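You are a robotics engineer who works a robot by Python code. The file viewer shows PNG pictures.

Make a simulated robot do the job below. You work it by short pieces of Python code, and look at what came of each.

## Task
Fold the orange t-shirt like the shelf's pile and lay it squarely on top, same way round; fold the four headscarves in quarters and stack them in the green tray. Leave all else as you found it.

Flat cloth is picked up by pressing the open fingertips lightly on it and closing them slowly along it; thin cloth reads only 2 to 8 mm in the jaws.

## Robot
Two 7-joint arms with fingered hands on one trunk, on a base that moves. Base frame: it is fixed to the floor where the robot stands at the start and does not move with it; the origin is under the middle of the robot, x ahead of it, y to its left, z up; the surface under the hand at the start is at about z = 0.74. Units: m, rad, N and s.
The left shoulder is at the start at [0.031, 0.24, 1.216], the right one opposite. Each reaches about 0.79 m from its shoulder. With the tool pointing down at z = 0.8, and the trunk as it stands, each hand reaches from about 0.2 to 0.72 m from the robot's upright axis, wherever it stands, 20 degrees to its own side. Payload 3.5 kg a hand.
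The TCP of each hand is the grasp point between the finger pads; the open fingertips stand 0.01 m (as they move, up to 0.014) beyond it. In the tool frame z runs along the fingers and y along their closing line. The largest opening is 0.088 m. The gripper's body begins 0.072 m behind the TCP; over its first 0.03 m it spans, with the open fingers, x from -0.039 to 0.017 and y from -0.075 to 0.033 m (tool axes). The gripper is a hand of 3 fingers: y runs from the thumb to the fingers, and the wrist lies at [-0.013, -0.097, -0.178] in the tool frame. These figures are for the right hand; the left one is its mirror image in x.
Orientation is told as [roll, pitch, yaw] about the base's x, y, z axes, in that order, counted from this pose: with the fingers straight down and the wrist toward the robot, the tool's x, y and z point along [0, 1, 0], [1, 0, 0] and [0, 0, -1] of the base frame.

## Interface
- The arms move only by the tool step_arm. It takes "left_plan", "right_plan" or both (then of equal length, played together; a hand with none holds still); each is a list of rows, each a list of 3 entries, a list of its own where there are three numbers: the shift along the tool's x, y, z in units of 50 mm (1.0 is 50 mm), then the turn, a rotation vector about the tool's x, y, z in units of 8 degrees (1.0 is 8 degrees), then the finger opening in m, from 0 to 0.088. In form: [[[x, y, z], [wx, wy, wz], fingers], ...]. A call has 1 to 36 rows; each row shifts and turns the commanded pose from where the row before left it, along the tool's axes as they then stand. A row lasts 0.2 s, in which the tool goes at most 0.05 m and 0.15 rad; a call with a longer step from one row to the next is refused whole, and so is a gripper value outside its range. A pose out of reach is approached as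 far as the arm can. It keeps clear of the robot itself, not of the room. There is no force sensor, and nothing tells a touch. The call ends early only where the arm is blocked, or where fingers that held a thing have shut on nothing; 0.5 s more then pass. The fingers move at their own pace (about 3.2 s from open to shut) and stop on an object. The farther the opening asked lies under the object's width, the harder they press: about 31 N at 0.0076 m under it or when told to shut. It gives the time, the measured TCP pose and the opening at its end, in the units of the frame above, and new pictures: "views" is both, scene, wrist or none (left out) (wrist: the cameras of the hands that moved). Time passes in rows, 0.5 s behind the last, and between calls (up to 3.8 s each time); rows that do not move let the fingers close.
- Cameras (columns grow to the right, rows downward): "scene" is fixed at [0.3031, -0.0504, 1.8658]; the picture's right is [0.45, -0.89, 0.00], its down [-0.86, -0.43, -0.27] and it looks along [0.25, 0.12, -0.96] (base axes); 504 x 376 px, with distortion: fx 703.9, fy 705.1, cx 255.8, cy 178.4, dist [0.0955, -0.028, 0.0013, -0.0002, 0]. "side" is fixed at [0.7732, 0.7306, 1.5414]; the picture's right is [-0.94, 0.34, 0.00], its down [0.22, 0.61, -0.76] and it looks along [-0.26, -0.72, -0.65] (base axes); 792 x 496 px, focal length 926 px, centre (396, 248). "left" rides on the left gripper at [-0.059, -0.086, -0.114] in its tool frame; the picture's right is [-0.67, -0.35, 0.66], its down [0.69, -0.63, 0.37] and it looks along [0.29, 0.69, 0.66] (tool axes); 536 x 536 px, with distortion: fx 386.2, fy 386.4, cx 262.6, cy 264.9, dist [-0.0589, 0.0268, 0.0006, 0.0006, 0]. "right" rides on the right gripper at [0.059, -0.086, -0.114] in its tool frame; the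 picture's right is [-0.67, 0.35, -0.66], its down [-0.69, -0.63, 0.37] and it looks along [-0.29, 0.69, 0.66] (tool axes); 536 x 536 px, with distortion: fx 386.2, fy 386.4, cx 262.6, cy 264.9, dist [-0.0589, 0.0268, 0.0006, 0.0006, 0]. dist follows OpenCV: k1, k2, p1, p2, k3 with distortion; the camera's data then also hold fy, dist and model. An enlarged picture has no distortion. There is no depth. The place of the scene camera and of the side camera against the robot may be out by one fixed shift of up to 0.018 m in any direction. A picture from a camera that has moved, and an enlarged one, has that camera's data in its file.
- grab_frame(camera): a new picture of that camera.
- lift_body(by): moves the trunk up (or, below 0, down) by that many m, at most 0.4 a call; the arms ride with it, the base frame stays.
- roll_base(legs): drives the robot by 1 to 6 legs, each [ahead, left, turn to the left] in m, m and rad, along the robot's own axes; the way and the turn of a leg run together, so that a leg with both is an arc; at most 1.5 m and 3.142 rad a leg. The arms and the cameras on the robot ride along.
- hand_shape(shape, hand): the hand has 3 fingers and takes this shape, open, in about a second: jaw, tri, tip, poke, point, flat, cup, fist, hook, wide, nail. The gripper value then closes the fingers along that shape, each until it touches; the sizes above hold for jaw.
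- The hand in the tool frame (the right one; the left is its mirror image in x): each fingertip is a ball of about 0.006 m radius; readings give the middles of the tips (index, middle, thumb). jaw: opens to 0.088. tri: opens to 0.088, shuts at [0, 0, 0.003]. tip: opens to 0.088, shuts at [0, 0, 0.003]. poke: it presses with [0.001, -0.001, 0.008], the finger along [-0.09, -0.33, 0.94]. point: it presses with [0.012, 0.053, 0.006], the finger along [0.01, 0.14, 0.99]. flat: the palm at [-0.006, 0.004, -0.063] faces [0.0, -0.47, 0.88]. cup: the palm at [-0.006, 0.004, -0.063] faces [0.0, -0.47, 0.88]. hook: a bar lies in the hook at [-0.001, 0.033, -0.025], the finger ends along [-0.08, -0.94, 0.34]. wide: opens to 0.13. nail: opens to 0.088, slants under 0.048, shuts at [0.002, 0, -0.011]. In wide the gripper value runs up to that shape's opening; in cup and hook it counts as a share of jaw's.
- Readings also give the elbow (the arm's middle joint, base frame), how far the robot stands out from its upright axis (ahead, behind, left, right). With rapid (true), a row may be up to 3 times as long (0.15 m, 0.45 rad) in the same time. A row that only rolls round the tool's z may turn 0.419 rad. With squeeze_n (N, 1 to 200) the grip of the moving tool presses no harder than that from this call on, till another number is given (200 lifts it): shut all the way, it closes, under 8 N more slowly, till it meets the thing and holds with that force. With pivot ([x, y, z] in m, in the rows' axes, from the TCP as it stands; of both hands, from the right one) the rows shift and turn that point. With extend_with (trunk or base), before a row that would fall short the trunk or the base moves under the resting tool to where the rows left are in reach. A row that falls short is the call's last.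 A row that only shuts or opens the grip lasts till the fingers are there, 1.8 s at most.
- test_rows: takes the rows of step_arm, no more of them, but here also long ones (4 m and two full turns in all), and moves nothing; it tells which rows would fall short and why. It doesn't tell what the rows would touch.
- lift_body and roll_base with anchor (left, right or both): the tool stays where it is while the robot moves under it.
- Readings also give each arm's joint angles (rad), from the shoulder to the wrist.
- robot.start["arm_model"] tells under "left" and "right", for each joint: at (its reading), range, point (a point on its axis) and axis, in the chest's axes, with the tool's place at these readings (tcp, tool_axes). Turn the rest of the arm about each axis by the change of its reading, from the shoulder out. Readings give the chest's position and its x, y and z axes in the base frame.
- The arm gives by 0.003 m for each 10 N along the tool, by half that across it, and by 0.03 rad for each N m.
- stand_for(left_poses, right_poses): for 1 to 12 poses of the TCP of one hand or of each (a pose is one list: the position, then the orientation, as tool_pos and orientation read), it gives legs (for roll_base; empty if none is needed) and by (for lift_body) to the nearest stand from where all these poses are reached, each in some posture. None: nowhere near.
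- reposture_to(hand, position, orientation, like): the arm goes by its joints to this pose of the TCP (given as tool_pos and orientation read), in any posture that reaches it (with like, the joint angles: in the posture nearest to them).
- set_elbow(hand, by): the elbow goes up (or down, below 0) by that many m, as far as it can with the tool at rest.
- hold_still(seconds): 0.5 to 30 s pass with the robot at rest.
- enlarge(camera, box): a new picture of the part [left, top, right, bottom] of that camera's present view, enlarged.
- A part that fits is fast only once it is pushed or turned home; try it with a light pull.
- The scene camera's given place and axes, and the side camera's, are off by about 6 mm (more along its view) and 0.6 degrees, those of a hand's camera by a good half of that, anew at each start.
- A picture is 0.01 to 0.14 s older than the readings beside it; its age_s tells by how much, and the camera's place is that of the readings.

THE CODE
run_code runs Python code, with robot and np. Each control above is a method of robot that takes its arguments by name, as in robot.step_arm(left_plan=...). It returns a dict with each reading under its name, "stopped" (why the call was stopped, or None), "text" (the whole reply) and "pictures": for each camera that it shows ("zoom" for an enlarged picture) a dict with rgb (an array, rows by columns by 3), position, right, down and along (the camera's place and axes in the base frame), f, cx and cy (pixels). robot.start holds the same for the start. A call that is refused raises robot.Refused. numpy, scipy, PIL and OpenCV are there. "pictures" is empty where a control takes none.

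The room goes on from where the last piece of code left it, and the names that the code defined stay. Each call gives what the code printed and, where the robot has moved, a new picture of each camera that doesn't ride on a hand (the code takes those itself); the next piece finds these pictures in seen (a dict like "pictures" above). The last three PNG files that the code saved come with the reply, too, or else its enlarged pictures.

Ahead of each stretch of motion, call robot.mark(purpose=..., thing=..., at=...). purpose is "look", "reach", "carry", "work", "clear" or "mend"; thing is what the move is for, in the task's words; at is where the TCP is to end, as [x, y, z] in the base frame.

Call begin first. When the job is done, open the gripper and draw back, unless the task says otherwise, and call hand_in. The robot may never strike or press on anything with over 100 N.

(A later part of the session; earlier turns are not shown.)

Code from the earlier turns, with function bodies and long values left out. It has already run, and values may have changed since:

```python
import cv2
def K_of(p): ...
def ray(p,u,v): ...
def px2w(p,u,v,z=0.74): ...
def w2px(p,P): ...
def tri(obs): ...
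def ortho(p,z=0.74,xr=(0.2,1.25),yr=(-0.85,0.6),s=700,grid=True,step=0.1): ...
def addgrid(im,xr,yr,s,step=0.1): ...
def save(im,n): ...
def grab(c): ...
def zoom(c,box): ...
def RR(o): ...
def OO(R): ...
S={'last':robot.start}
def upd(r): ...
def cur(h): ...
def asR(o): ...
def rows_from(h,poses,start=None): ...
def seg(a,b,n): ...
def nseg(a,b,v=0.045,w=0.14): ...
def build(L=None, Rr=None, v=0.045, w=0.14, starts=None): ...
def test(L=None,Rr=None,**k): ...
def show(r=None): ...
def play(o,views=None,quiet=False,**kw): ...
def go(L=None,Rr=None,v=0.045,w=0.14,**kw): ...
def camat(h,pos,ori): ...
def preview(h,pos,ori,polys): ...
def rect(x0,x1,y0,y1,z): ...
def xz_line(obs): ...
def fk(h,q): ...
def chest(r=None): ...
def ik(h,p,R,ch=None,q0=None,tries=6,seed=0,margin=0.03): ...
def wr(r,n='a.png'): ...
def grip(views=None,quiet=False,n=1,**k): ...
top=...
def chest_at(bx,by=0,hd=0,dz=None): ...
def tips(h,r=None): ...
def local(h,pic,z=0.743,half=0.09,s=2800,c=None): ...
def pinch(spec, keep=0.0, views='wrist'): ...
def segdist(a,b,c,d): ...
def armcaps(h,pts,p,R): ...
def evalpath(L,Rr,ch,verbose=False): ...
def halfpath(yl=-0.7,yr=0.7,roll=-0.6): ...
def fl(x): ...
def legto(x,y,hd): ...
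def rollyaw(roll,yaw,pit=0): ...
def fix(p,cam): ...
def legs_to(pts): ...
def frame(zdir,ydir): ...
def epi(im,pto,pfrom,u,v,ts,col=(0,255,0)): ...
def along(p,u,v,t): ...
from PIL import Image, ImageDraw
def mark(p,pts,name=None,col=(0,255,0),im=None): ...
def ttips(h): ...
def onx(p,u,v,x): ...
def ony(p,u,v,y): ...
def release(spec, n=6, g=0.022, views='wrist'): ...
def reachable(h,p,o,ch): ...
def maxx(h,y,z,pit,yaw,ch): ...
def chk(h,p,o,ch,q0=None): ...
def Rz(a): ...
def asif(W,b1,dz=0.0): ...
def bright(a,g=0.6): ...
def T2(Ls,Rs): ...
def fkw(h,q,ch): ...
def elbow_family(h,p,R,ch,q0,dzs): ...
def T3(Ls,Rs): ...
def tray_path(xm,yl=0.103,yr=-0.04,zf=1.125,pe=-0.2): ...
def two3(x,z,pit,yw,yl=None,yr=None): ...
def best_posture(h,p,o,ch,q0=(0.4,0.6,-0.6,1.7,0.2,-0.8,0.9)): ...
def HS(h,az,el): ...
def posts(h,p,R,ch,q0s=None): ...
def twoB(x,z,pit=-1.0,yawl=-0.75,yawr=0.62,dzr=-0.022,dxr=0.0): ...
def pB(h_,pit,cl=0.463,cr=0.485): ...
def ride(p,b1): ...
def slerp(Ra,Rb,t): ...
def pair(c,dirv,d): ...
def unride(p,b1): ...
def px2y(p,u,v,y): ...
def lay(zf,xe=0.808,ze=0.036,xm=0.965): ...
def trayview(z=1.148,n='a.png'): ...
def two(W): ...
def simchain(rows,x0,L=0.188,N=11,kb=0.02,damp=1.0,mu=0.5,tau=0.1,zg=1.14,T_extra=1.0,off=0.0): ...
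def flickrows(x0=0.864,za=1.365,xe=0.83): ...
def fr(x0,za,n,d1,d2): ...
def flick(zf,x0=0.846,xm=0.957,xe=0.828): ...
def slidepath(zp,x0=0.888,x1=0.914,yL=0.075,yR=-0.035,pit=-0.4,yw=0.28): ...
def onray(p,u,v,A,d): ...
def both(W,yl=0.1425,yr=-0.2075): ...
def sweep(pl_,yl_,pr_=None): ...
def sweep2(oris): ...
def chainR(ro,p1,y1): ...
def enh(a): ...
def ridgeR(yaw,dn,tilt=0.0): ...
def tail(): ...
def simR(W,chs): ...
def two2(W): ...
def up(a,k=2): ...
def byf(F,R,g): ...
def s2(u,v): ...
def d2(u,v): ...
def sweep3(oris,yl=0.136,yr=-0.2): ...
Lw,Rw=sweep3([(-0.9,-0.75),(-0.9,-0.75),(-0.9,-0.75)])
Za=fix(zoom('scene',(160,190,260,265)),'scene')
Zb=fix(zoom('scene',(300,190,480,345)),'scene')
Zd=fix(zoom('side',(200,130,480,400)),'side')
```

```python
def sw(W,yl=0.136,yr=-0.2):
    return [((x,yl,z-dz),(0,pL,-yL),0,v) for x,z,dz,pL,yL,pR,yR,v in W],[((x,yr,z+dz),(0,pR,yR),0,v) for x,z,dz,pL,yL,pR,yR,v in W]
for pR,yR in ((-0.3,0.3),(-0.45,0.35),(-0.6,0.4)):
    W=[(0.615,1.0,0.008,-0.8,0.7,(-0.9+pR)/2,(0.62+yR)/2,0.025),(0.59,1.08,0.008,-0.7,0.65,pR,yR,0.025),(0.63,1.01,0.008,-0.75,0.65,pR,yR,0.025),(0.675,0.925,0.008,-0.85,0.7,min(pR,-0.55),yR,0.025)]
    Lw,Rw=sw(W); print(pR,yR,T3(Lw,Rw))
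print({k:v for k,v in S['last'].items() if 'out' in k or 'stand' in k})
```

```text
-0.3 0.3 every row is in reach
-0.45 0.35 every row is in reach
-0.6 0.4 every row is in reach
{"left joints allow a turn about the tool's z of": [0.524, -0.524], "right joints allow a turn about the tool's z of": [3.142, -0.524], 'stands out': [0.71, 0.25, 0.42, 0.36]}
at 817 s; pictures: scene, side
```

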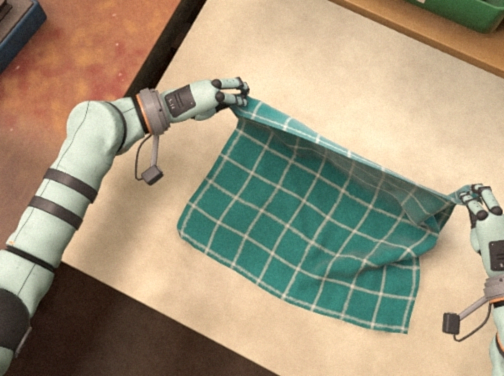

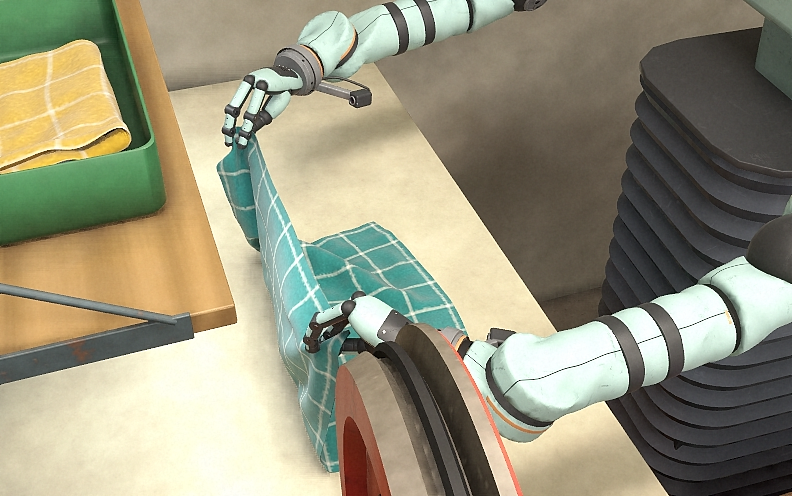

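```python
pR,yR=-0.35,0.3
W=[(0.615,1.0,0.008,-0.8,0.7,(-0.9+pR)/2,(0.62+yR)/2,0.025),(0.59,1.08,0.008,-0.7,0.65,pR,yR,0.025),(0.63,1.01,0.008,-0.75,0.65,pR,yR,0.025),(0.675,0.925,0.008,-0.85,0.7,-0.5,yR,0.025)]
Lw,Rw=sw(W)
robot.mark(purpose='mend',thing='fourth (teal) headscarf: pull the pleat out of its lower half',at=[float(x) for x in Lw[1][0]])
r=go(Lw[:2],Rw[:2],w=0.1)
sc,sd=top('a.png',xr=(0.25,0.8),yr=(-0.35,0.3),s=1400)
```

```text
t 820.5 stopped None base [-0.037, -0.0394, -0.072] chest [-0.0399, -0.0362, 1.2149] travel [-0.291, 0.164]
  left [0.5879, 0.1356, 1.0727] [-0.002, -0.702, -0.651] w 0.0 elb [0.201, 0.363, 1.032] q [0.579, 0.721, -0.138, 1.721, 1.316, -0.841, 0.002]
  right [0.5887, -0.2, 1.0891] [0.004, -0.353, 0.295] w 0.0 elb [0.24, -0.374, 1.391] q [2.162, 0.812, -2.354, 1.623, 0.489, -0.321, 2.175]
at 821 s; pictures: scene, side, a.png
```

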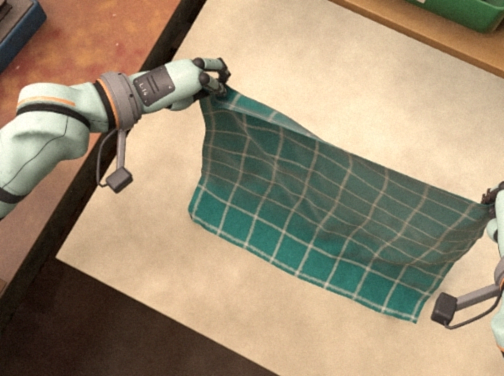

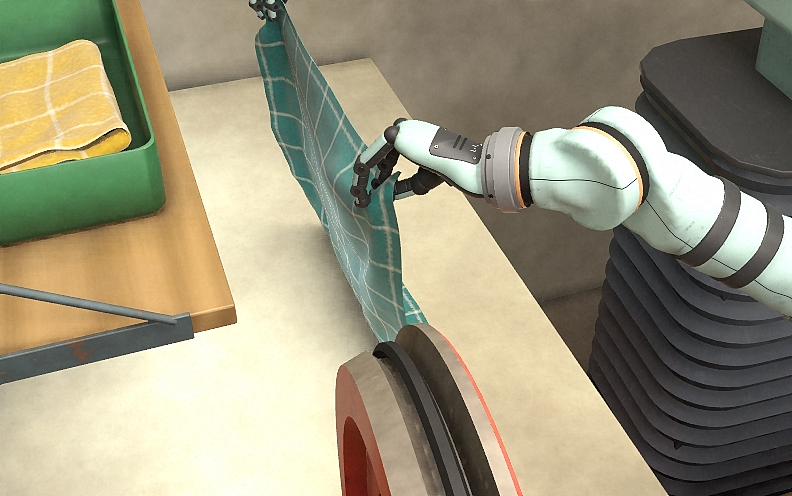

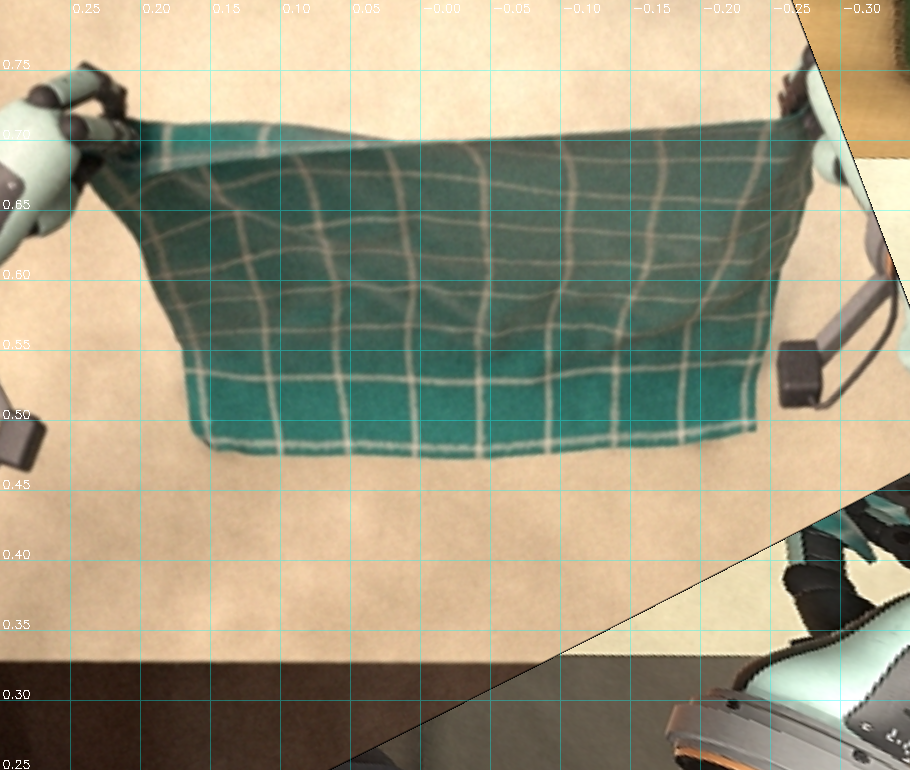

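```python
W=[(0.635,1.01,0.008,-0.75,0.65,-0.35,0.3,0.025),(0.682,0.925,0.008,-0.85,0.7,-0.5,0.3,0.025),(0.60,0.852,0.004,-0.8,0.7,-0.65,0.45,0.025),(0.54,0.793,0.002,-0.8,0.75,-0.8,0.55,0.02),(0.507,0.766,0,-0.8,0.75,-0.8,0.6,0.015)]
Lw,Rw=sw(W); print(T3(Lw,Rw)); print(evalpath(Lw,Rw,chest(),True))
```

```text
every row is in reach
(np.float64(0.0), np.float64(0.0), np.float64(0.286)) [0.21 0.33 1.02] [ 0.28 -0.36  1.32] [ 0.62  0.6  -0.19  1.38  1.53 -0.63 -0.52] [ 1.9   0.69 -2.25  1.32  0.38 -0.25  2.16]
(np.float64(0.0), np.float64(0.0), np.float64(0.286)) [0.26 0.25 1.03] [ 0.29 -0.36  1.18] [ 0.81  0.36  0.07  0.67  2.13 -0.85 -1.47] [ 1.43  0.56 -1.79  0.9  -0.09 -0.23  2.14]
(np.float64(0.0), np.float64(0.0), np.float64(0.286)) [0.18 0.27 0.96] [ 0.21 -0.42  1.06] [ 0.48  0.33  0.    1.04  2.05 -0.76 -1.41] [ 0.89  0.64 -1.16  1.15 -1.   -0.21  2.28]
(np.float64(0.0), np.float64(0.01), np.float64(0.286)) [0.13 0.27 0.94] [ 0.18 -0.43  1.03] [ 0.34  0.28  0.05  1.05  2.14 -0.88 -1.56] [ 0.77  0.65 -1.32  1.15 -1.57 -0.56  2.97]
(np.float64(0.0), np.float64(0.016), np.float64(0.286)) [0.11 0.26 0.93] [ 0.17 -0.43  1.02] [ 0.25  0.24  0.07  1.09  2.17 -0.91 -1.62] [ 0.73  0.66 -1.38  1.18 -1.57 -0.62  2.97]
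[(np.float64(0.0), np.float64(0.0), np.float64(0.286)), (np.float64(0.0), np.float64(0.0), np.float64(0.286)), (np.float64(0.0), np.float64(0.0), np.float64(0.286)), (np.float64(0.0), np.float64(0.01), np.float64(0.286)), (np.float64(0.0), np.float64(0.016), np.float64(0.286))]
at 821 s; pictures: scene, side
```

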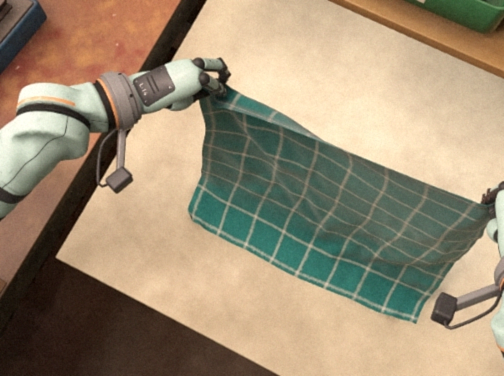

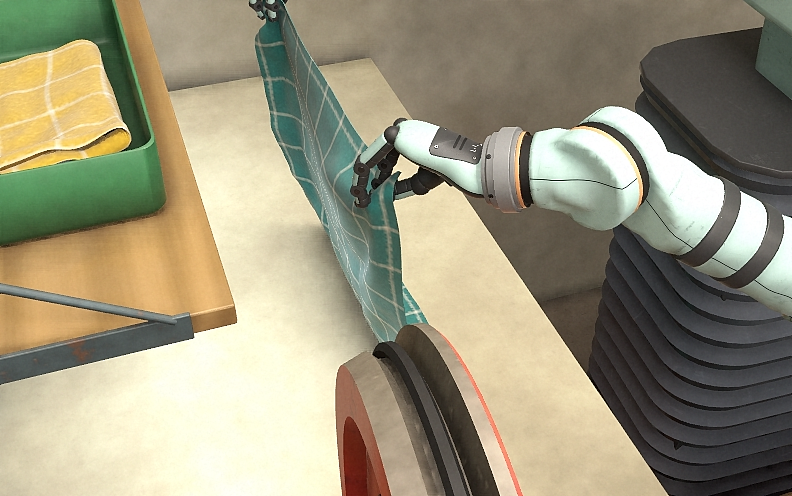

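```python
robot.mark(purpose='work',thing='fourth (teal) headscarf: lay its lower half on the table for the first fold',at=[float(x) for x in Lw[1][0]])
r=go(Lw[:2],Rw[:2],w=0.1)
sc,sd=top('a.png',xr=(0.3,0.85),yr=(-0.35,0.3),s=1400)
print(T3(Lw[2:],Rw[2:]))
```

```text
t 823.1 stopped None base [-0.037, -0.0394, -0.072] chest [-0.0396, -0.0367, 1.215] travel [-0.291, 0.164]
  left [0.6827, 0.1365, 0.9175] [0.007, -0.848, -0.698] w 0.0 elb [0.255, 0.252, 1.0249] q [0.799, 0.342, 0.113, 0.698, 2.065, -0.86, -1.436]
  right [0.6817, -0.2013, 0.9324] [0.0, -0.496, 0.304] w 0.0 elb [0.284, -0.364, 1.176] q [1.426, 0.574, -1.759, 0.92, -0.033, -0.229, 2.051]
every row is in reach
at 824 s; pictures: scene, side, a.png
```

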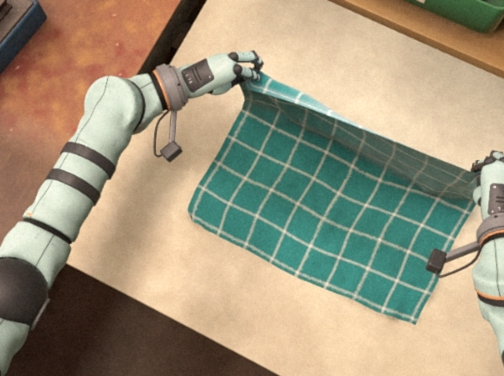

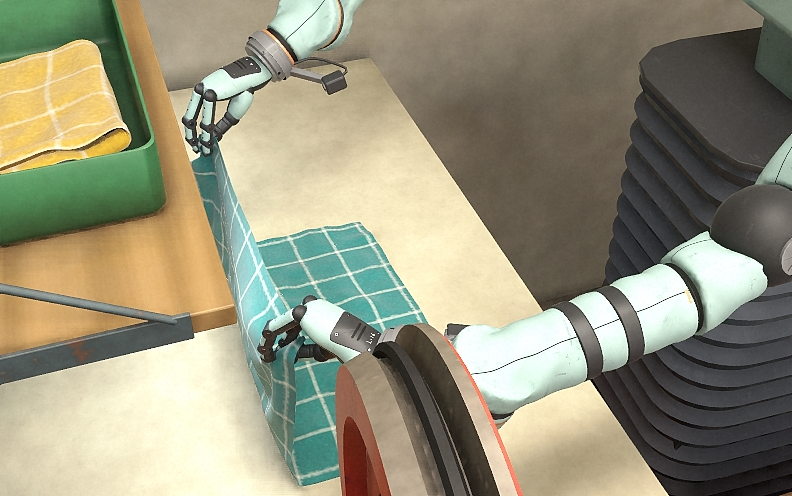

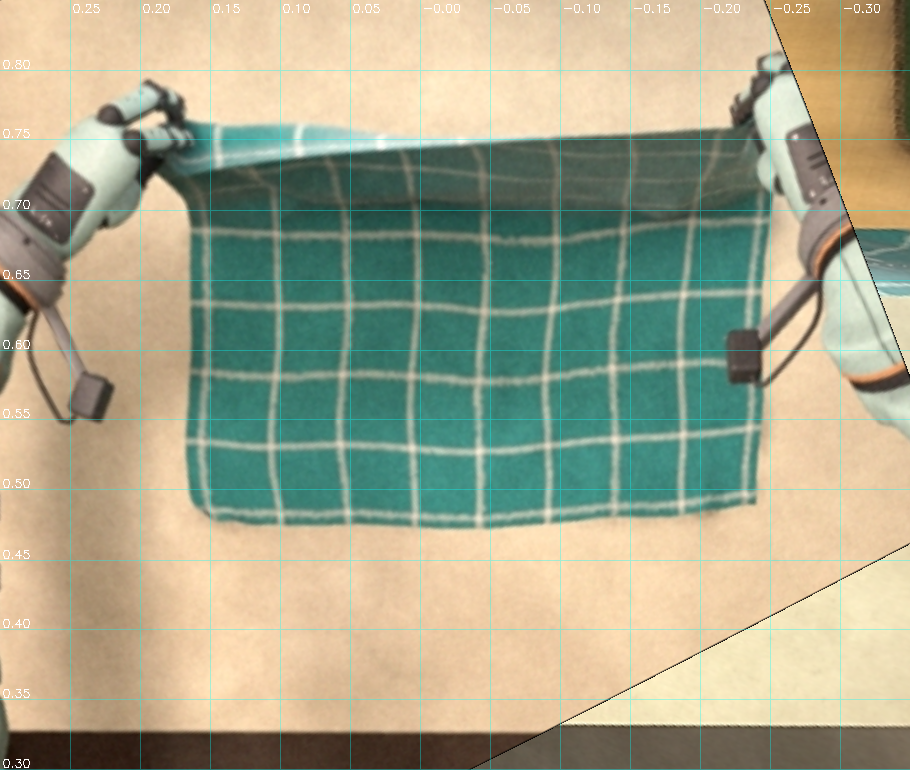

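```python
Lw[-1]=((0.511,0.134,0.766),)+Lw[-1][1:]; Rw[-1]=((0.505,-0.2,0.766),)+Rw[-1][1:]
robot.mark(purpose='work',thing='fourth (teal) headscarf: first fold',at=[float(x) for x in Lw[-1][0]])
r=go(Lw[2:],Rw[2:],w=0.1)
sc,sd=top('a.png',xr=(0.3,0.85),yr=(-0.35,0.3),s=1400)
pl=grab('left');pr=grab('right');save(np.hstack([pl['rgb'],pr['rgb']]),'b.png')
```

```text
t 827.4 stopped None base [-0.037, -0.0394, -0.072] chest [-0.0412, -0.0365, 1.2151] travel [-0.291, 0.164]
  left [0.5109, 0.1355, 0.7658] [0.0, -0.796, -0.756] w 0.0 elb [0.111, 0.253, 0.93] q [0.269, 0.208, 0.136, 1.066, 2.105, -0.963, -1.587]
  right [0.5062, -0.1996, 0.7657] [-0.003, -0.801, 0.599] w 0.0 elb [0.086, -0.333, 0.934] q [0.335, 0.197, -0.182, 1.045, -1.194, 0.623, 1.012]
at 827 s; pictures: scene, side, a.png, b.png
```

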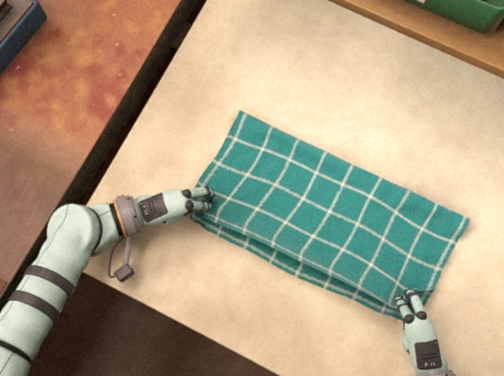

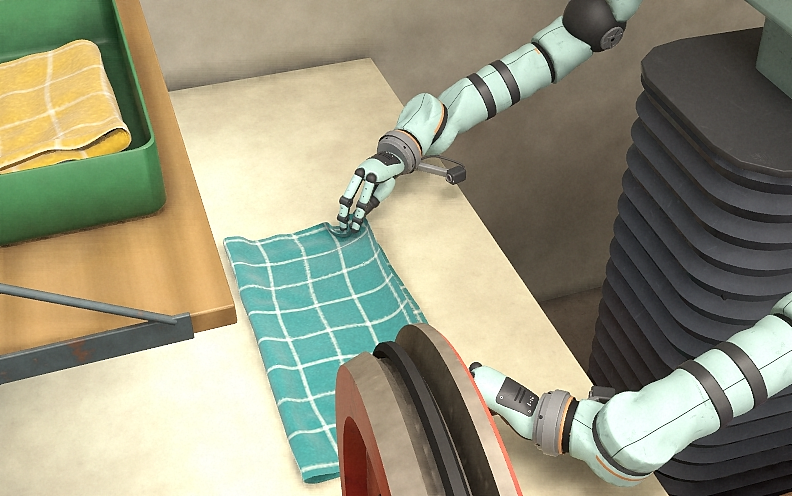

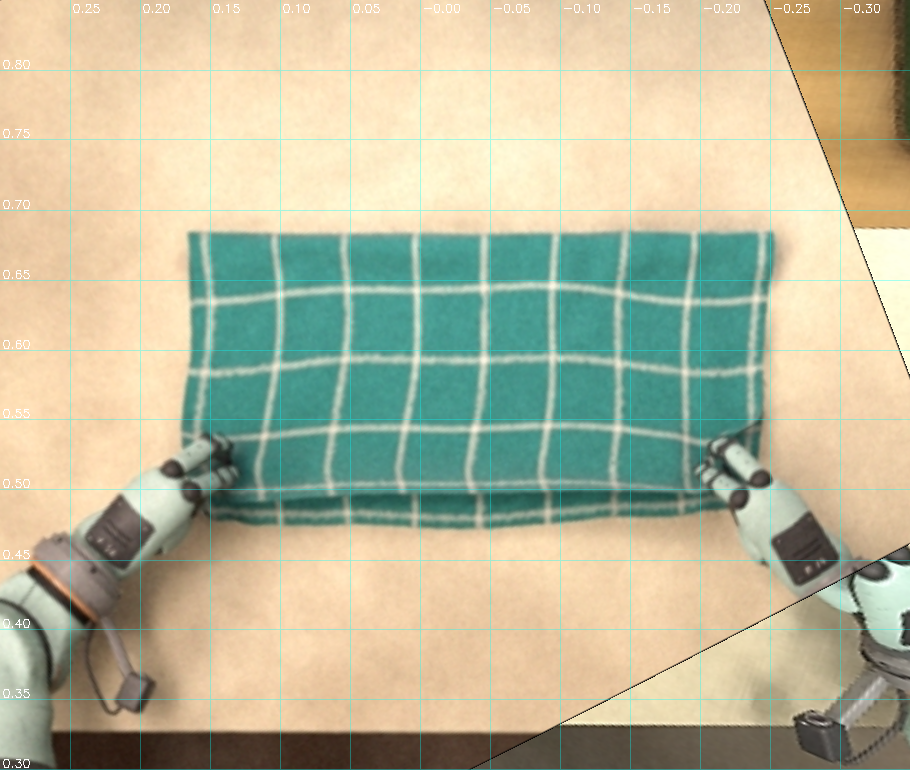

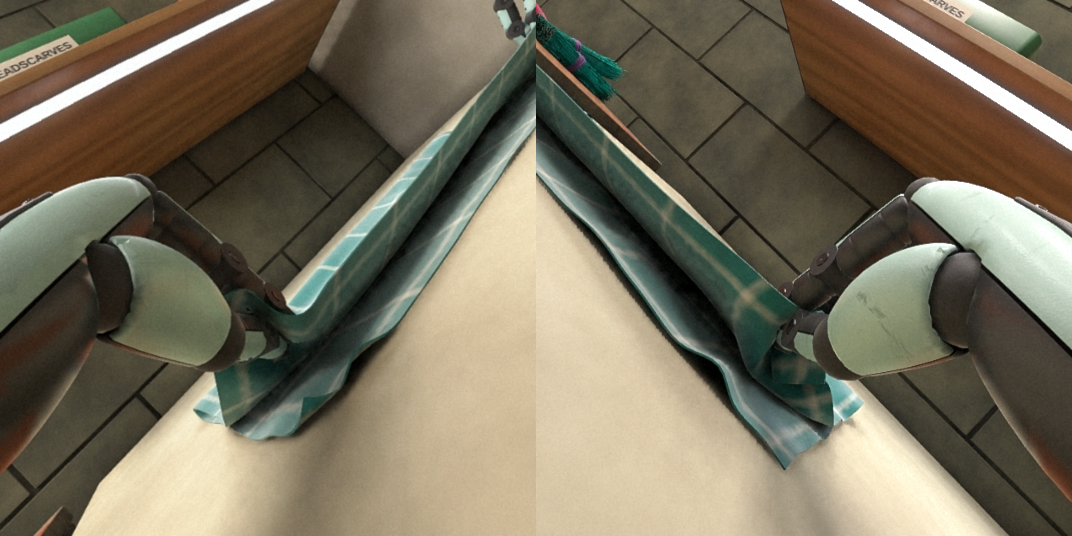

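```python
chs=chest()
for b in ((0.094,0,-0.1),(0.11,-0.01,-0.1),(0.125,-0.01,-0.1)):
    ch=chest_at(*b) 
    for dn in (0.0,0.15):
        e,q,pts=ik('left',np.array([0.663,-0.045,0.749]),ridgeR(-1.57,dn),ch,np.array(S['last']['left_joint angles']),tries=6)
        print(b,dn,round(e,4),q.round(2))
```

```text
(0.094, 0, -0.1) 0.0 0.0208 [ 0.97  0.01 -0.28  0.46  1.32 -1.22 -1.05]
(0.094, 0, -0.1) 0.15 0.0004 [ 1.1  -0.01 -0.49  0.19  1.57 -0.99 -1.35]
(0.11, -0.01, -0.1) 0.0 0.0046 [ 1.19  0.07 -1.66  0.2   2.82 -1.01 -1.32]
(0.11, -0.01, -0.1) 0.15 0.0 [ 0.9   0.12 -0.57  0.65  1.46 -1.07 -1.05]
(0.125, -0.01, -0.1) 0.0 0.0003 [ 0.97  0.09 -0.58  0.48  1.6  -1.18 -1.04]
(0.125, -0.01, -0.1) 0.15 0.0002 [ 0.82  0.15 -0.6   0.8   1.41 -1.09 -0.95]
at 827 s; pictures: none, as the robot has not moved
```

```python
b1=(0.115,-0.01,-0.1); ch=chest_at(*b1)
Pg=np.array([0.663,-0.045,0.749]); O=np.array([0.635,0.08,1.15]); RO=ridgeR(-0.65,0.95,0.1)
Rwait=(np.array([0.47,-0.17,1.0]),HS('right',0.36,-0.05))
Lw=[(Pg+[0,0,0.07],ridgeR(-1.57,0.08)),(Pg,ridgeR(-1.57,0.08)),((Pg+O)/2,slerp(ridgeR(-1.57,0.08),RO,0.5)),(O,RO),(O,RO),((0.635,0.0815,1.13),(0,-0.75,-0.45)),((0.64,0.0815,1.42),(0,-1.33,-0.3))]
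Rw=[Rwait]*4+[((0.61,0.02,1.0),HS('right',0.36,-0.05)),((0.635,-0.0615,1.13),(0,-0.75,0.55)),((0.64,-0.0615,1.42),(0,-1.2,0.3))]
evalpath(Lw,Rw,ch,True);
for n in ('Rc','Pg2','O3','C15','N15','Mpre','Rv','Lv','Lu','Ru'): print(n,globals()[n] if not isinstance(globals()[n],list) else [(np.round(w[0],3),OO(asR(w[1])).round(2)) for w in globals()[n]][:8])
```

```text
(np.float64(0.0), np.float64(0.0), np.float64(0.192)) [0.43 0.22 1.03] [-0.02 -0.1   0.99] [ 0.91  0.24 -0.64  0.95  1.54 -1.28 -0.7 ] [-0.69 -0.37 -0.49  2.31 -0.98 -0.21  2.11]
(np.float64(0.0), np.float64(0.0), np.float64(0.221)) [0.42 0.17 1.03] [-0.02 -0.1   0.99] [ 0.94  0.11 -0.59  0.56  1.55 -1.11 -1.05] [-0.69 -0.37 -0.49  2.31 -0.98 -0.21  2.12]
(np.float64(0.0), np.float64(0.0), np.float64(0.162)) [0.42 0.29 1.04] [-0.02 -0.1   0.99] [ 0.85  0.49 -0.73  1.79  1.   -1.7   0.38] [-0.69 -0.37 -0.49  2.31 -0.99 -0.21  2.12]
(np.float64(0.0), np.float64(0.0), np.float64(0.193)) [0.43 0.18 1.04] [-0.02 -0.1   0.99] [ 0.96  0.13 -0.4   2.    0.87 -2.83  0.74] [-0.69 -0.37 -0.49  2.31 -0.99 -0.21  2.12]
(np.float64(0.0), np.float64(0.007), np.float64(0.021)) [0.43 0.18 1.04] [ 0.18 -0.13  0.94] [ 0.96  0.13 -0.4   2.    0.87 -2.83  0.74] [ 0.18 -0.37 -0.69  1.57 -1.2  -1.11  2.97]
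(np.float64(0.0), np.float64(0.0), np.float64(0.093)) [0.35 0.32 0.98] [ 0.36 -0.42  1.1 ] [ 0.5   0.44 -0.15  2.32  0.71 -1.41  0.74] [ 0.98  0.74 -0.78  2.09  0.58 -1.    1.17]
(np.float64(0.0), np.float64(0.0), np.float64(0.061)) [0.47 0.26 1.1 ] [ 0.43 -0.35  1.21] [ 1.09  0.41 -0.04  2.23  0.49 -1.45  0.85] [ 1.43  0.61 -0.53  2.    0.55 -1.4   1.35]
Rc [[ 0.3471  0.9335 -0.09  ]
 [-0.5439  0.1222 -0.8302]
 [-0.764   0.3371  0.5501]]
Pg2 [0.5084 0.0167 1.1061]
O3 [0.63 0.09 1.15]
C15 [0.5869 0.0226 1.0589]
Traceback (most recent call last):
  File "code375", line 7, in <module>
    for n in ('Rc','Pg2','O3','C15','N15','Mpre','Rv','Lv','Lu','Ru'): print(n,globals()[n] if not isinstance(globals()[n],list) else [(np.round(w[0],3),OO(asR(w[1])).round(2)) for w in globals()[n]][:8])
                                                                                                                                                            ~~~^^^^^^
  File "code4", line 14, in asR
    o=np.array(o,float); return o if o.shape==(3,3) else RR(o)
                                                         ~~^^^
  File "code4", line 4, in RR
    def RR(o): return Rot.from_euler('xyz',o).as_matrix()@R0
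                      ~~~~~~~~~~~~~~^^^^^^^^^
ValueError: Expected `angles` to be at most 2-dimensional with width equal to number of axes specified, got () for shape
at 827 s; pictures: none, as the robot has not moved
```

```python
spec={'left':((-0.004,0.002,0.004),[((-0.045,0.025,0.004),None,0.025,4),((-0.065,0.03,0.03),None,0.03,2),((-0.06,0.01,0.085),(0,-0.6,-0.85),0.042,3)]),
      'right':((-0.004,-0.002,0.004),[((-0.045,-0.022,0.004),None,0.025,4),((-0.065,-0.028,0.03),None,0.03,2),((-0.085,-0.028,0.09),(0,-0.9,0.6),0.042,3)])}
robot.mark(purpose='clear',thing='fourth (teal) headscarf, folded in half',at=[0.451,0.145,0.85])
r=release(spec,n=7,g=0.025)
sc,sd=top('a.png',xr=(0.4,0.75),yr=(-0.3,0.22),s=1900)
```

```text
t 831.8 stopped None base [-0.037, -0.0394, -0.072] chest [-0.0421, -0.0364, 1.2154] travel [-0.291, 0.164]
  left [0.4514, 0.1461, 0.8501] [0.002, -0.6, -0.846] w 0.0411 elb [0.059, 0.349, 0.954] q [0.077, 0.541, -0.113, 1.698, 1.716, -0.799, -0.848]
  right [0.4207, -0.2276, 0.8565] [-0.003, -0.897, 0.602] w 0.0413 elb [-0.019, -0.395, 0.934] q [0.01, 0.414, -0.239, 1.686, -1.262, 0.469, 1.389]
at 832 s; pictures: scene, side, a.png
```

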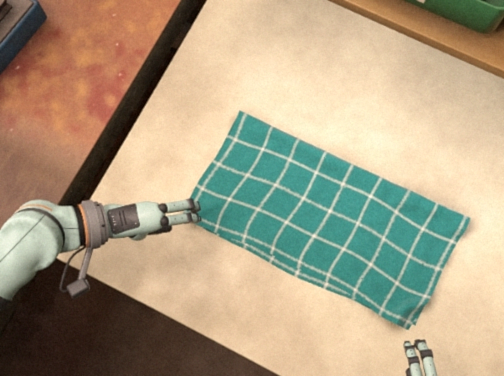

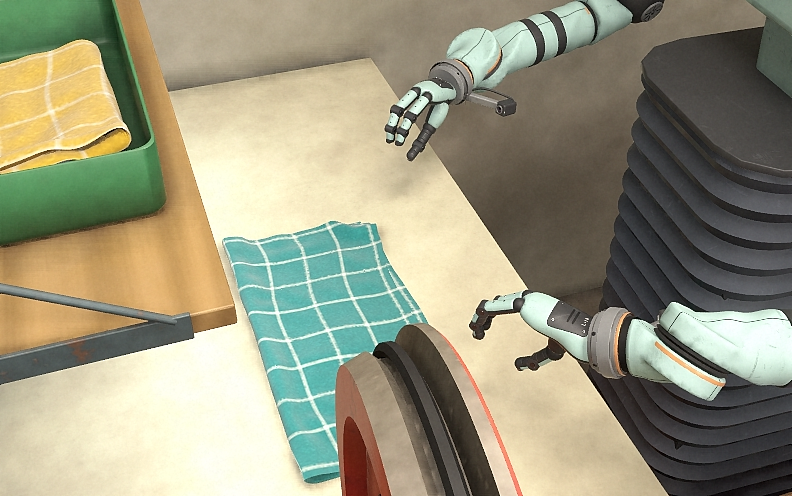

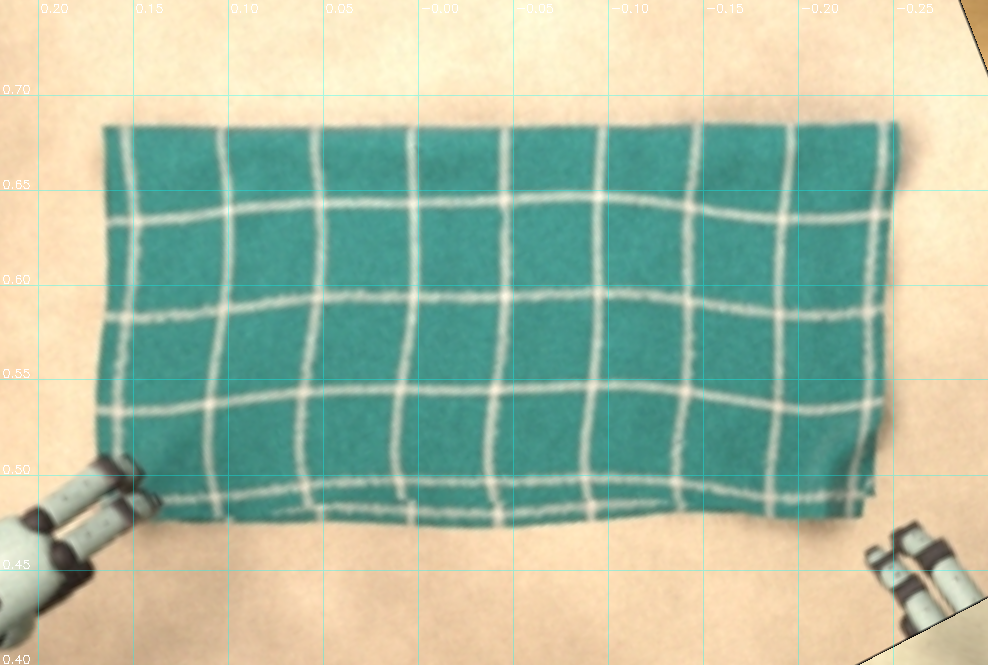

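```python
robot.mark(purpose='reach',thing='middle of the fold of the fourth (teal) headscarf',at=[0.663,-0.044,0.80])
r=upd(robot.roll_base(legs=[legto(0.115,-0.01,-0.1)])); show(r)
Rg=ridgeR(-1.57,0.08)
Lw=[((0.64,0.04,0.84),slerp(cur('left')[1],Rg,0.6),0.042),((0.663,-0.044,0.795),Rg,0.042)]
Rw=[((0.545,-0.23,0.91),slerp(cur('right')[1],HS('right',0.36,-0.05),0.25),0.046),((0.53,-0.22,0.96),slerp(cur('right')[1],HS('right',0.36,-0.05),0.5),0.046)]
print(T3(Lw,Rw)); evalpath(Lw,Rw,chest(),True)
```

```text
t 833.8 stopped None base [0.1183, -0.0097, -0.097] chest [0.1125, -0.008, 1.2154] travel [-0.291, 0.164]
  left [0.6103, 0.161, 0.8499] [0.002, -0.602, -0.873] w 0.0411 elb [0.223, 0.374, 0.954] q [0.075, 0.541, -0.112, 1.698, 1.719, -0.799, -0.852]
  right [0.5695, -0.212, 0.8561] [-0.003, -0.897, 0.576] w 0.0415 elb [0.125, -0.366, 0.934] q [0.01, 0.412, -0.237, 1.686, -1.26, 0.473, 1.384]
every row is in reach
(np.float64(0.0), np.float64(0.0), np.float64(0.243)) [0.36 0.34 1.  ] [ 0.08 -0.34  0.93] [ 0.57  0.55 -0.55  1.47  1.54 -1.02 -0.57] [-0.14  0.34 -0.15  1.88 -1.12  0.33  1.65]
(np.float64(0.0), np.float64(0.0), np.float64(0.183)) [0.43 0.21 1.04] [ 0.05 -0.32  0.93] [ 0.92  0.25 -0.73  0.87  1.6  -1.18 -0.79] [-0.23  0.27 -0.23  2.08 -1.   -0.03  1.98]
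at 834 s; pictures: scene, side
```

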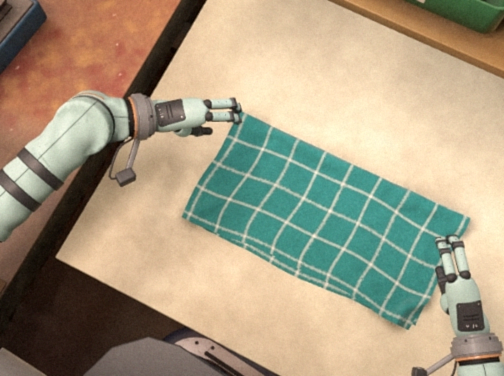

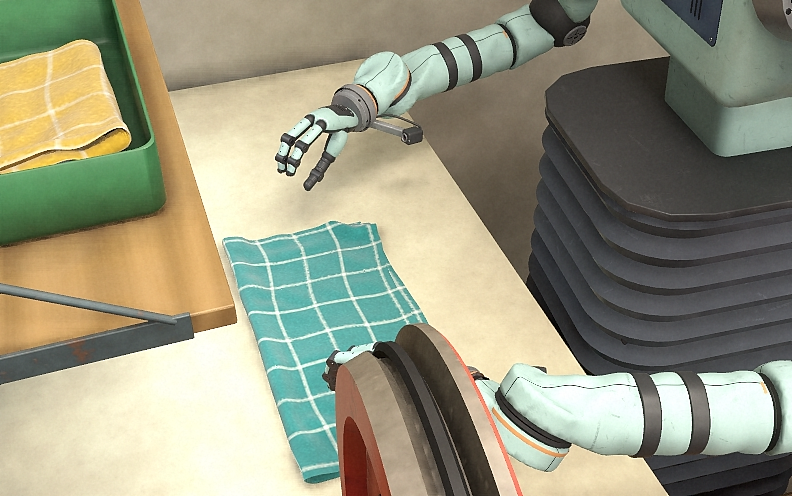

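```python
r=go(Lw,None,v=0.04,w=0.13,views='wrist')
pl=grab('left'); save(np.hstack([local('left',pl,z=0.746,half=0.09),cv2.resize(pl['rgb'],(503,503))]),'a.png'); print(tips('left'))
```

```text
t 836.0 stopped None base [0.1181, -0.0098, -0.097] chest [0.1125, -0.0086, 1.2154] travel [-0.291, 0.164]
  left [0.663, -0.0443, 0.7949] [0.08, 0.005, -1.571] w 0.0413 elb [0.425, 0.21, 1.03] q [0.902, 0.223, -0.653, 0.878, 1.539, -1.225, -0.777]
  right [0.5688, -0.2124, 0.8562] [-0.003, -0.897, 0.576] w 0.0415 elb [0.124, -0.366, 0.934] q [0.009, 0.412, -0.237, 1.688, -1.26, 0.473, 1.384]
[[ 0.6583 -0.0719  0.7912]
 [ 0.6731 -0.0713  0.7926]
 [ 0.663  -0.017   0.7925]]
at 836 s; pictures: scene, side, a.png
```

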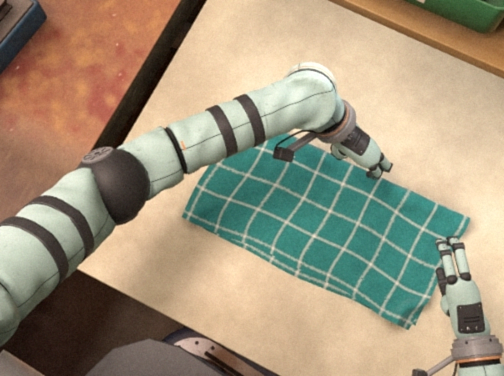

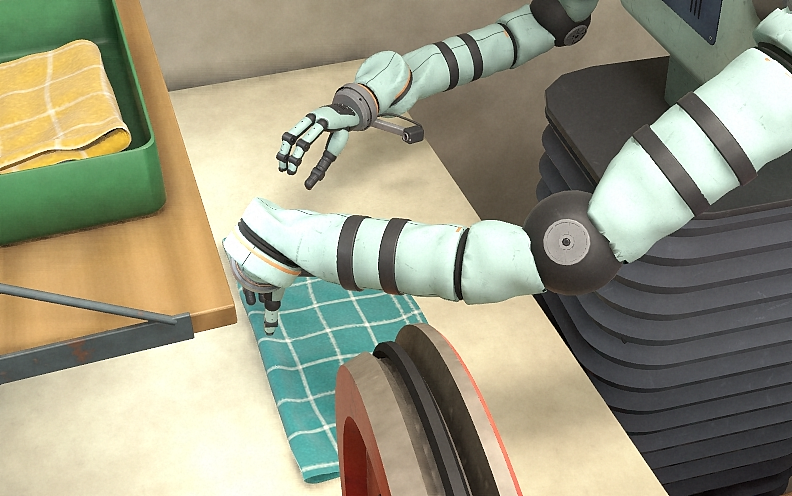

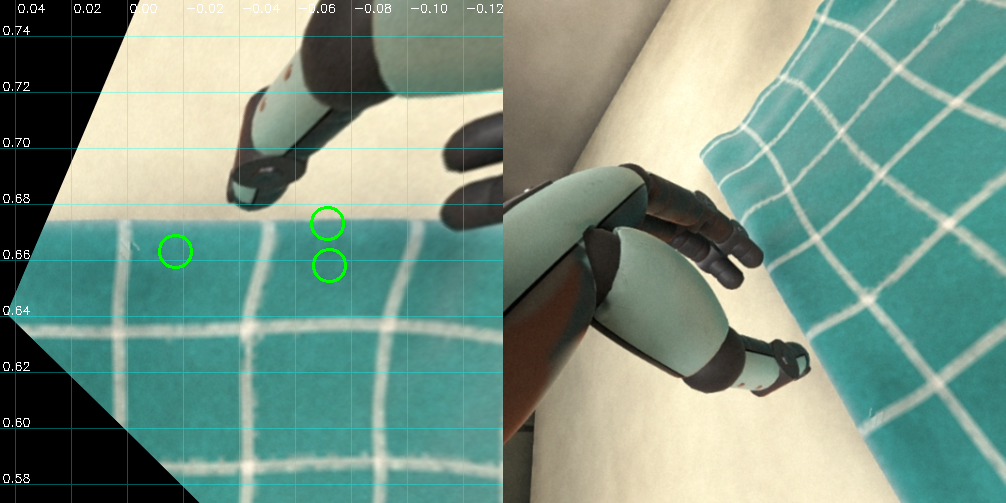

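```python
robot.mark(purpose='reach',thing='middle of the fold of the fourth (teal) headscarf',at=[0.653,-0.043,0.749])
r=pinch({'left':((0.653,-0.043,0.749),Rg,0.042)})
pl=grab('left'); save(pl['rgb'],'a.png'); print(ttips('left')); Zs=fix(zoom('scene',(280,110,420,260)),'scene'); save(up(Zs['rgb'],1.5),'b.png')
```

```text
t 842.0 stopped None base [0.1181, -0.0098, -0.097] chest [0.1121, -0.0092, 1.2155] travel [-0.291, 0.164]
  left [0.6529, -0.0443, 0.7514] [0.082, -0.005, -1.571] w 0.0 elb [0.415, 0.196, 1.0199] q [0.871, 0.164, -0.639, 0.74, 1.525, -1.126, -0.941]
  right [0.569, -0.2129, 0.856] [-0.003, -0.897, 0.574] w 0.0415 elb [0.125, -0.366, 0.934] q [0.009, 0.412, -0.237, 1.686, -1.26, 0.473, 1.384]
[[-0.0048  0.0041  0.0044]
 [ 0.0092  0.0008  0.0041]
 [ 0.0004 -0.008   0.0031]]
at 842 s; pictures: scene, side, a.png, b.png
```

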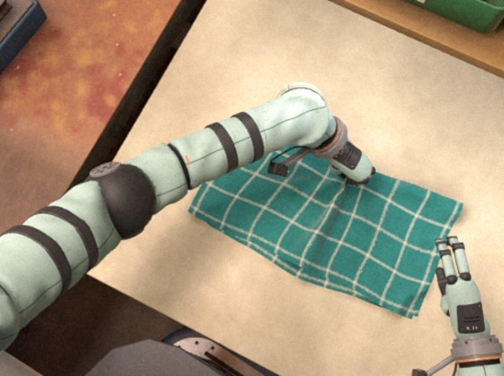

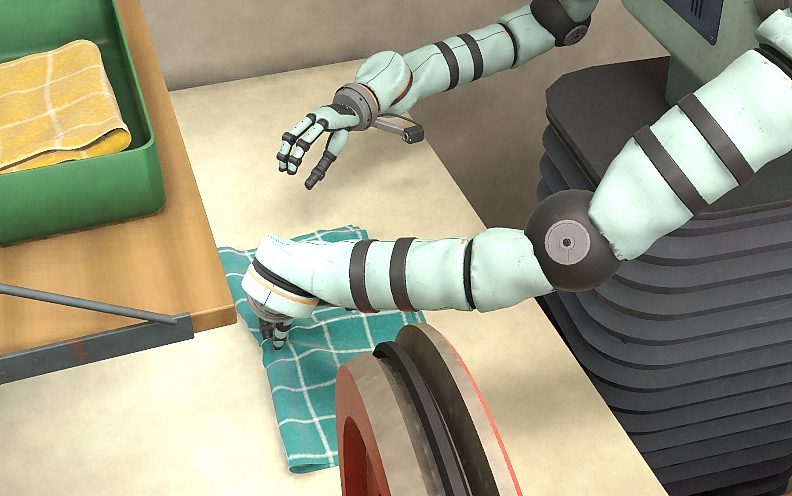

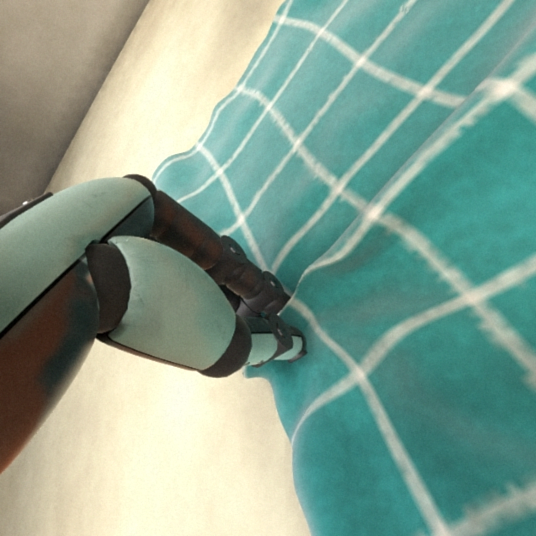

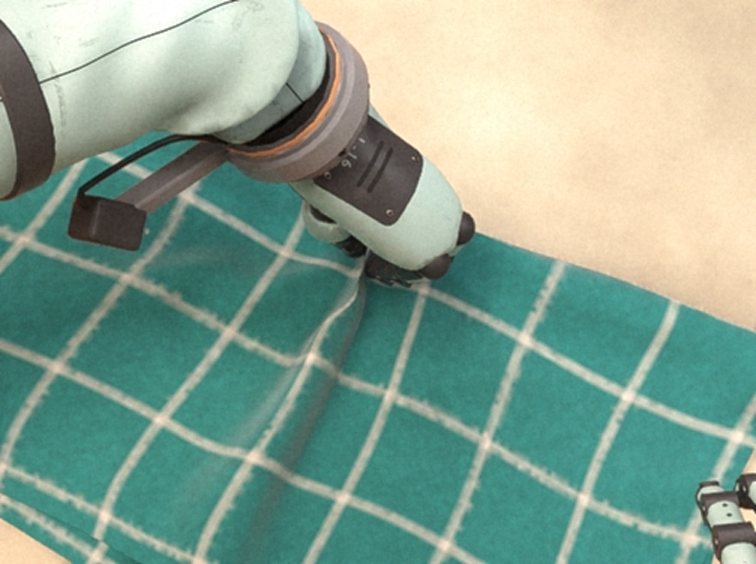

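```python
p0,R0_,_=cur('left'); O=np.array([0.635,0.08,1.15]); RO=ridgeR(-0.65,0.95,0.1)
pr0,Rr0,_=cur('right'); RH=HS('right',0.36,-0.05); Wt=np.array([0.515,-0.055,0.985])
Lw=[];Rw=[]
for t,k,kr in ((0.1,0.03,0.1),(0.3,0.25,0.3),(0.55,0.55,0.55),(0.8,0.82,0.8),(1,1,1)):
    p=p0+(O-p0)*np.array([min(1,1.6*t),t**1.3,t])
    Lw.append((p,slerp(R0_,RO,k),0,0.025))
    q=pr0+(Wt-pr0)*np.array([kr**0.7,kr**2.2,kr**0.7])
    Rw.append((q,slerp(Rr0,RH,kr),0.046,0.03)); print(p.round(3),q.round(3))
print(T3(Lw,Rw)); evalpath(Lw,Rw,chest(),True);
```

```text
[ 0.65  -0.038  0.791] [ 0.558 -0.212  0.882]
[ 0.644 -0.018  0.871] [ 0.546 -0.202  0.912]
[0.637 0.013 0.971] [ 0.533 -0.171  0.941]
[0.635 0.049 1.07 ] [ 0.523 -0.116  0.966]
[0.635 0.08  1.15 ] [ 0.515 -0.055  0.985]
every row is in reach
(np.float64(0.0), np.float64(0.0), np.float64(0.144)) [0.41 0.23 1.02] [ 0.11 -0.36  0.93] [ 0.83  0.27 -0.68  1.01  1.47 -1.19 -0.7 ] [-0.05  0.38 -0.21  1.78 -1.22  0.4   1.51]
(np.float64(0.0), np.float64(0.0), np.float64(0.142)) [0.42 0.28 1.03] [ 0.08 -0.32  0.92] [ 0.81  0.44 -0.76  1.52  1.16 -1.33 -0.06] [-0.15  0.25 -0.2   1.9  -1.13  0.26  1.68]
(np.float64(0.0), np.float64(0.0), np.float64(0.142)) [0.43 0.29 1.05] [ 0.05 -0.23  0.92] [ 0.88  0.5  -0.76  1.87  1.   -1.83  0.53] [-0.27 -0.01 -0.25  2.01 -1.05  0.07  1.8 ]
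(np.float64(0.0), np.float64(0.0), np.float64(0.128)) [0.45 0.26 1.07] [ 0.03 -0.15  0.94] [ 0.99  0.45 -0.7   2.    1.13 -2.46  0.93] [-0.4  -0.26 -0.45  2.03 -1.7  -0.22  2.65]
(np.float64(0.0), np.float64(0.0), np.float64(0.101)) [0.43 0.18 1.04] [ 0.04 -0.11  0.96] [ 0.96  0.13 -0.4   2.01  0.87 -2.83  0.74] [-0.43 -0.37 -0.72  1.94 -1.62 -0.66  2.91]
at 842 s; pictures: scene, side
```

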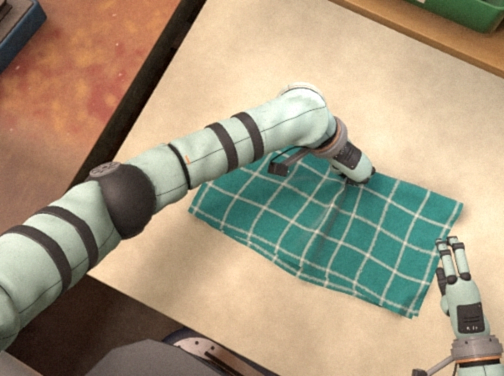

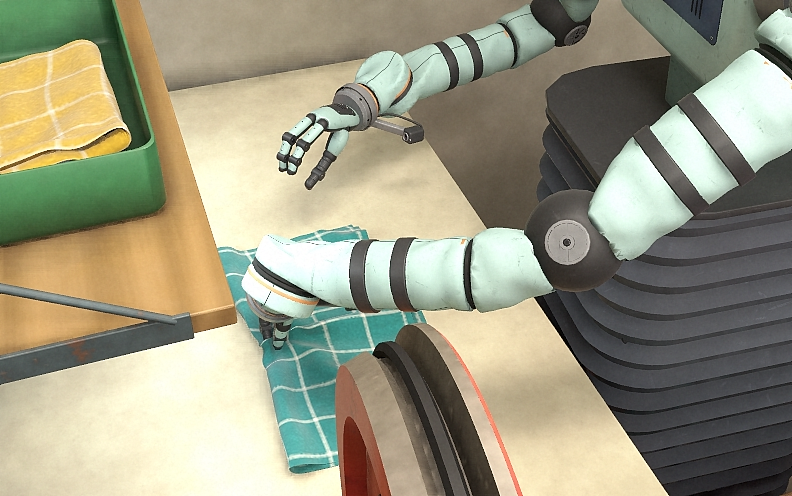

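```python
RH=HS('right',0.55,-0.1); Wt=np.array([0.53,-0.075,0.985]); Rw=[]
for kr in (0.1,0.3,0.55,0.8,1):
    q=pr0+(Wt-pr0)*np.array([kr**0.7,kr**2.2,kr**0.7]); Rw.append((q,slerp(Rr0,RH,kr),0.046,0.03))
t=T3(Lw,Rw); print(t)
if t.startswith('every'):
    robot.mark(purpose='work',thing='fourth (teal) headscarf: lift it by the middle for the second fold',at=[float(x) for x in O])
    r=go(Lw,Rw,w=0.11)
```

```text
every row is in reach
t 848.1 stopped None base [0.1181, -0.0098, -0.097] chest [0.1122, -0.0084, 1.2154] travel [-0.291, 0.164]
  left [0.6357, 0.0811, 1.1482] [0.948, 0.059, -0.567] w 0.0 elb [0.433, 0.183, 1.043] q [0.958, 0.133, -0.398, 2.011, 0.902, -2.859, 0.768]
  right [0.5294, -0.0744, 0.9854] [1.471, 0.0, -1.021] w 0.0452 elb [0.126, -0.276, 0.912] q [0.017, 0.152, -0.834, 2.103, 1.717, 1.133, -0.902]
at 848 s; pictures: scene, side
```

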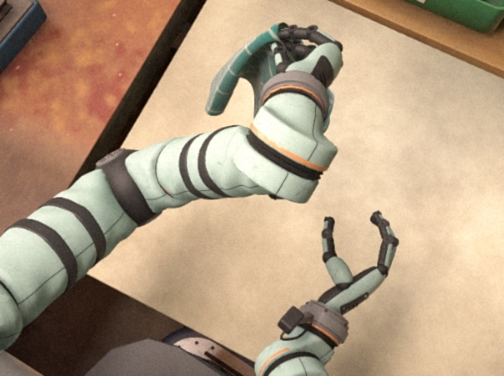

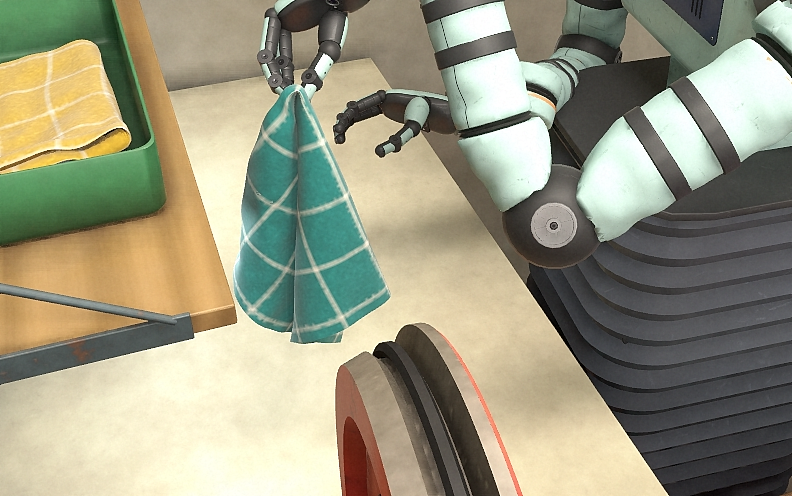

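```python
def four(n='a.png'):
    sc=fix(grab('scene'),'scene'); sd=fix(grab('side'),'side'); pl=grab('left'); pr=grab('right')
    W=Image.new('RGB',(1330,1040))
    W.paste(Image.fromarray(sc['rgb']),(0,0));W.paste(Image.fromarray(sd['rgb']),(520,0));W.paste(Image.fromarray(pl['rgb']),(0,500));W.paste(Image.fromarray(pr['rgb']),(560,500))
    W.save(n); return sc,sd,pl,pr
sc,sd,pl,pr=four()
```

```text
at 851 s; pictures: a.png
```

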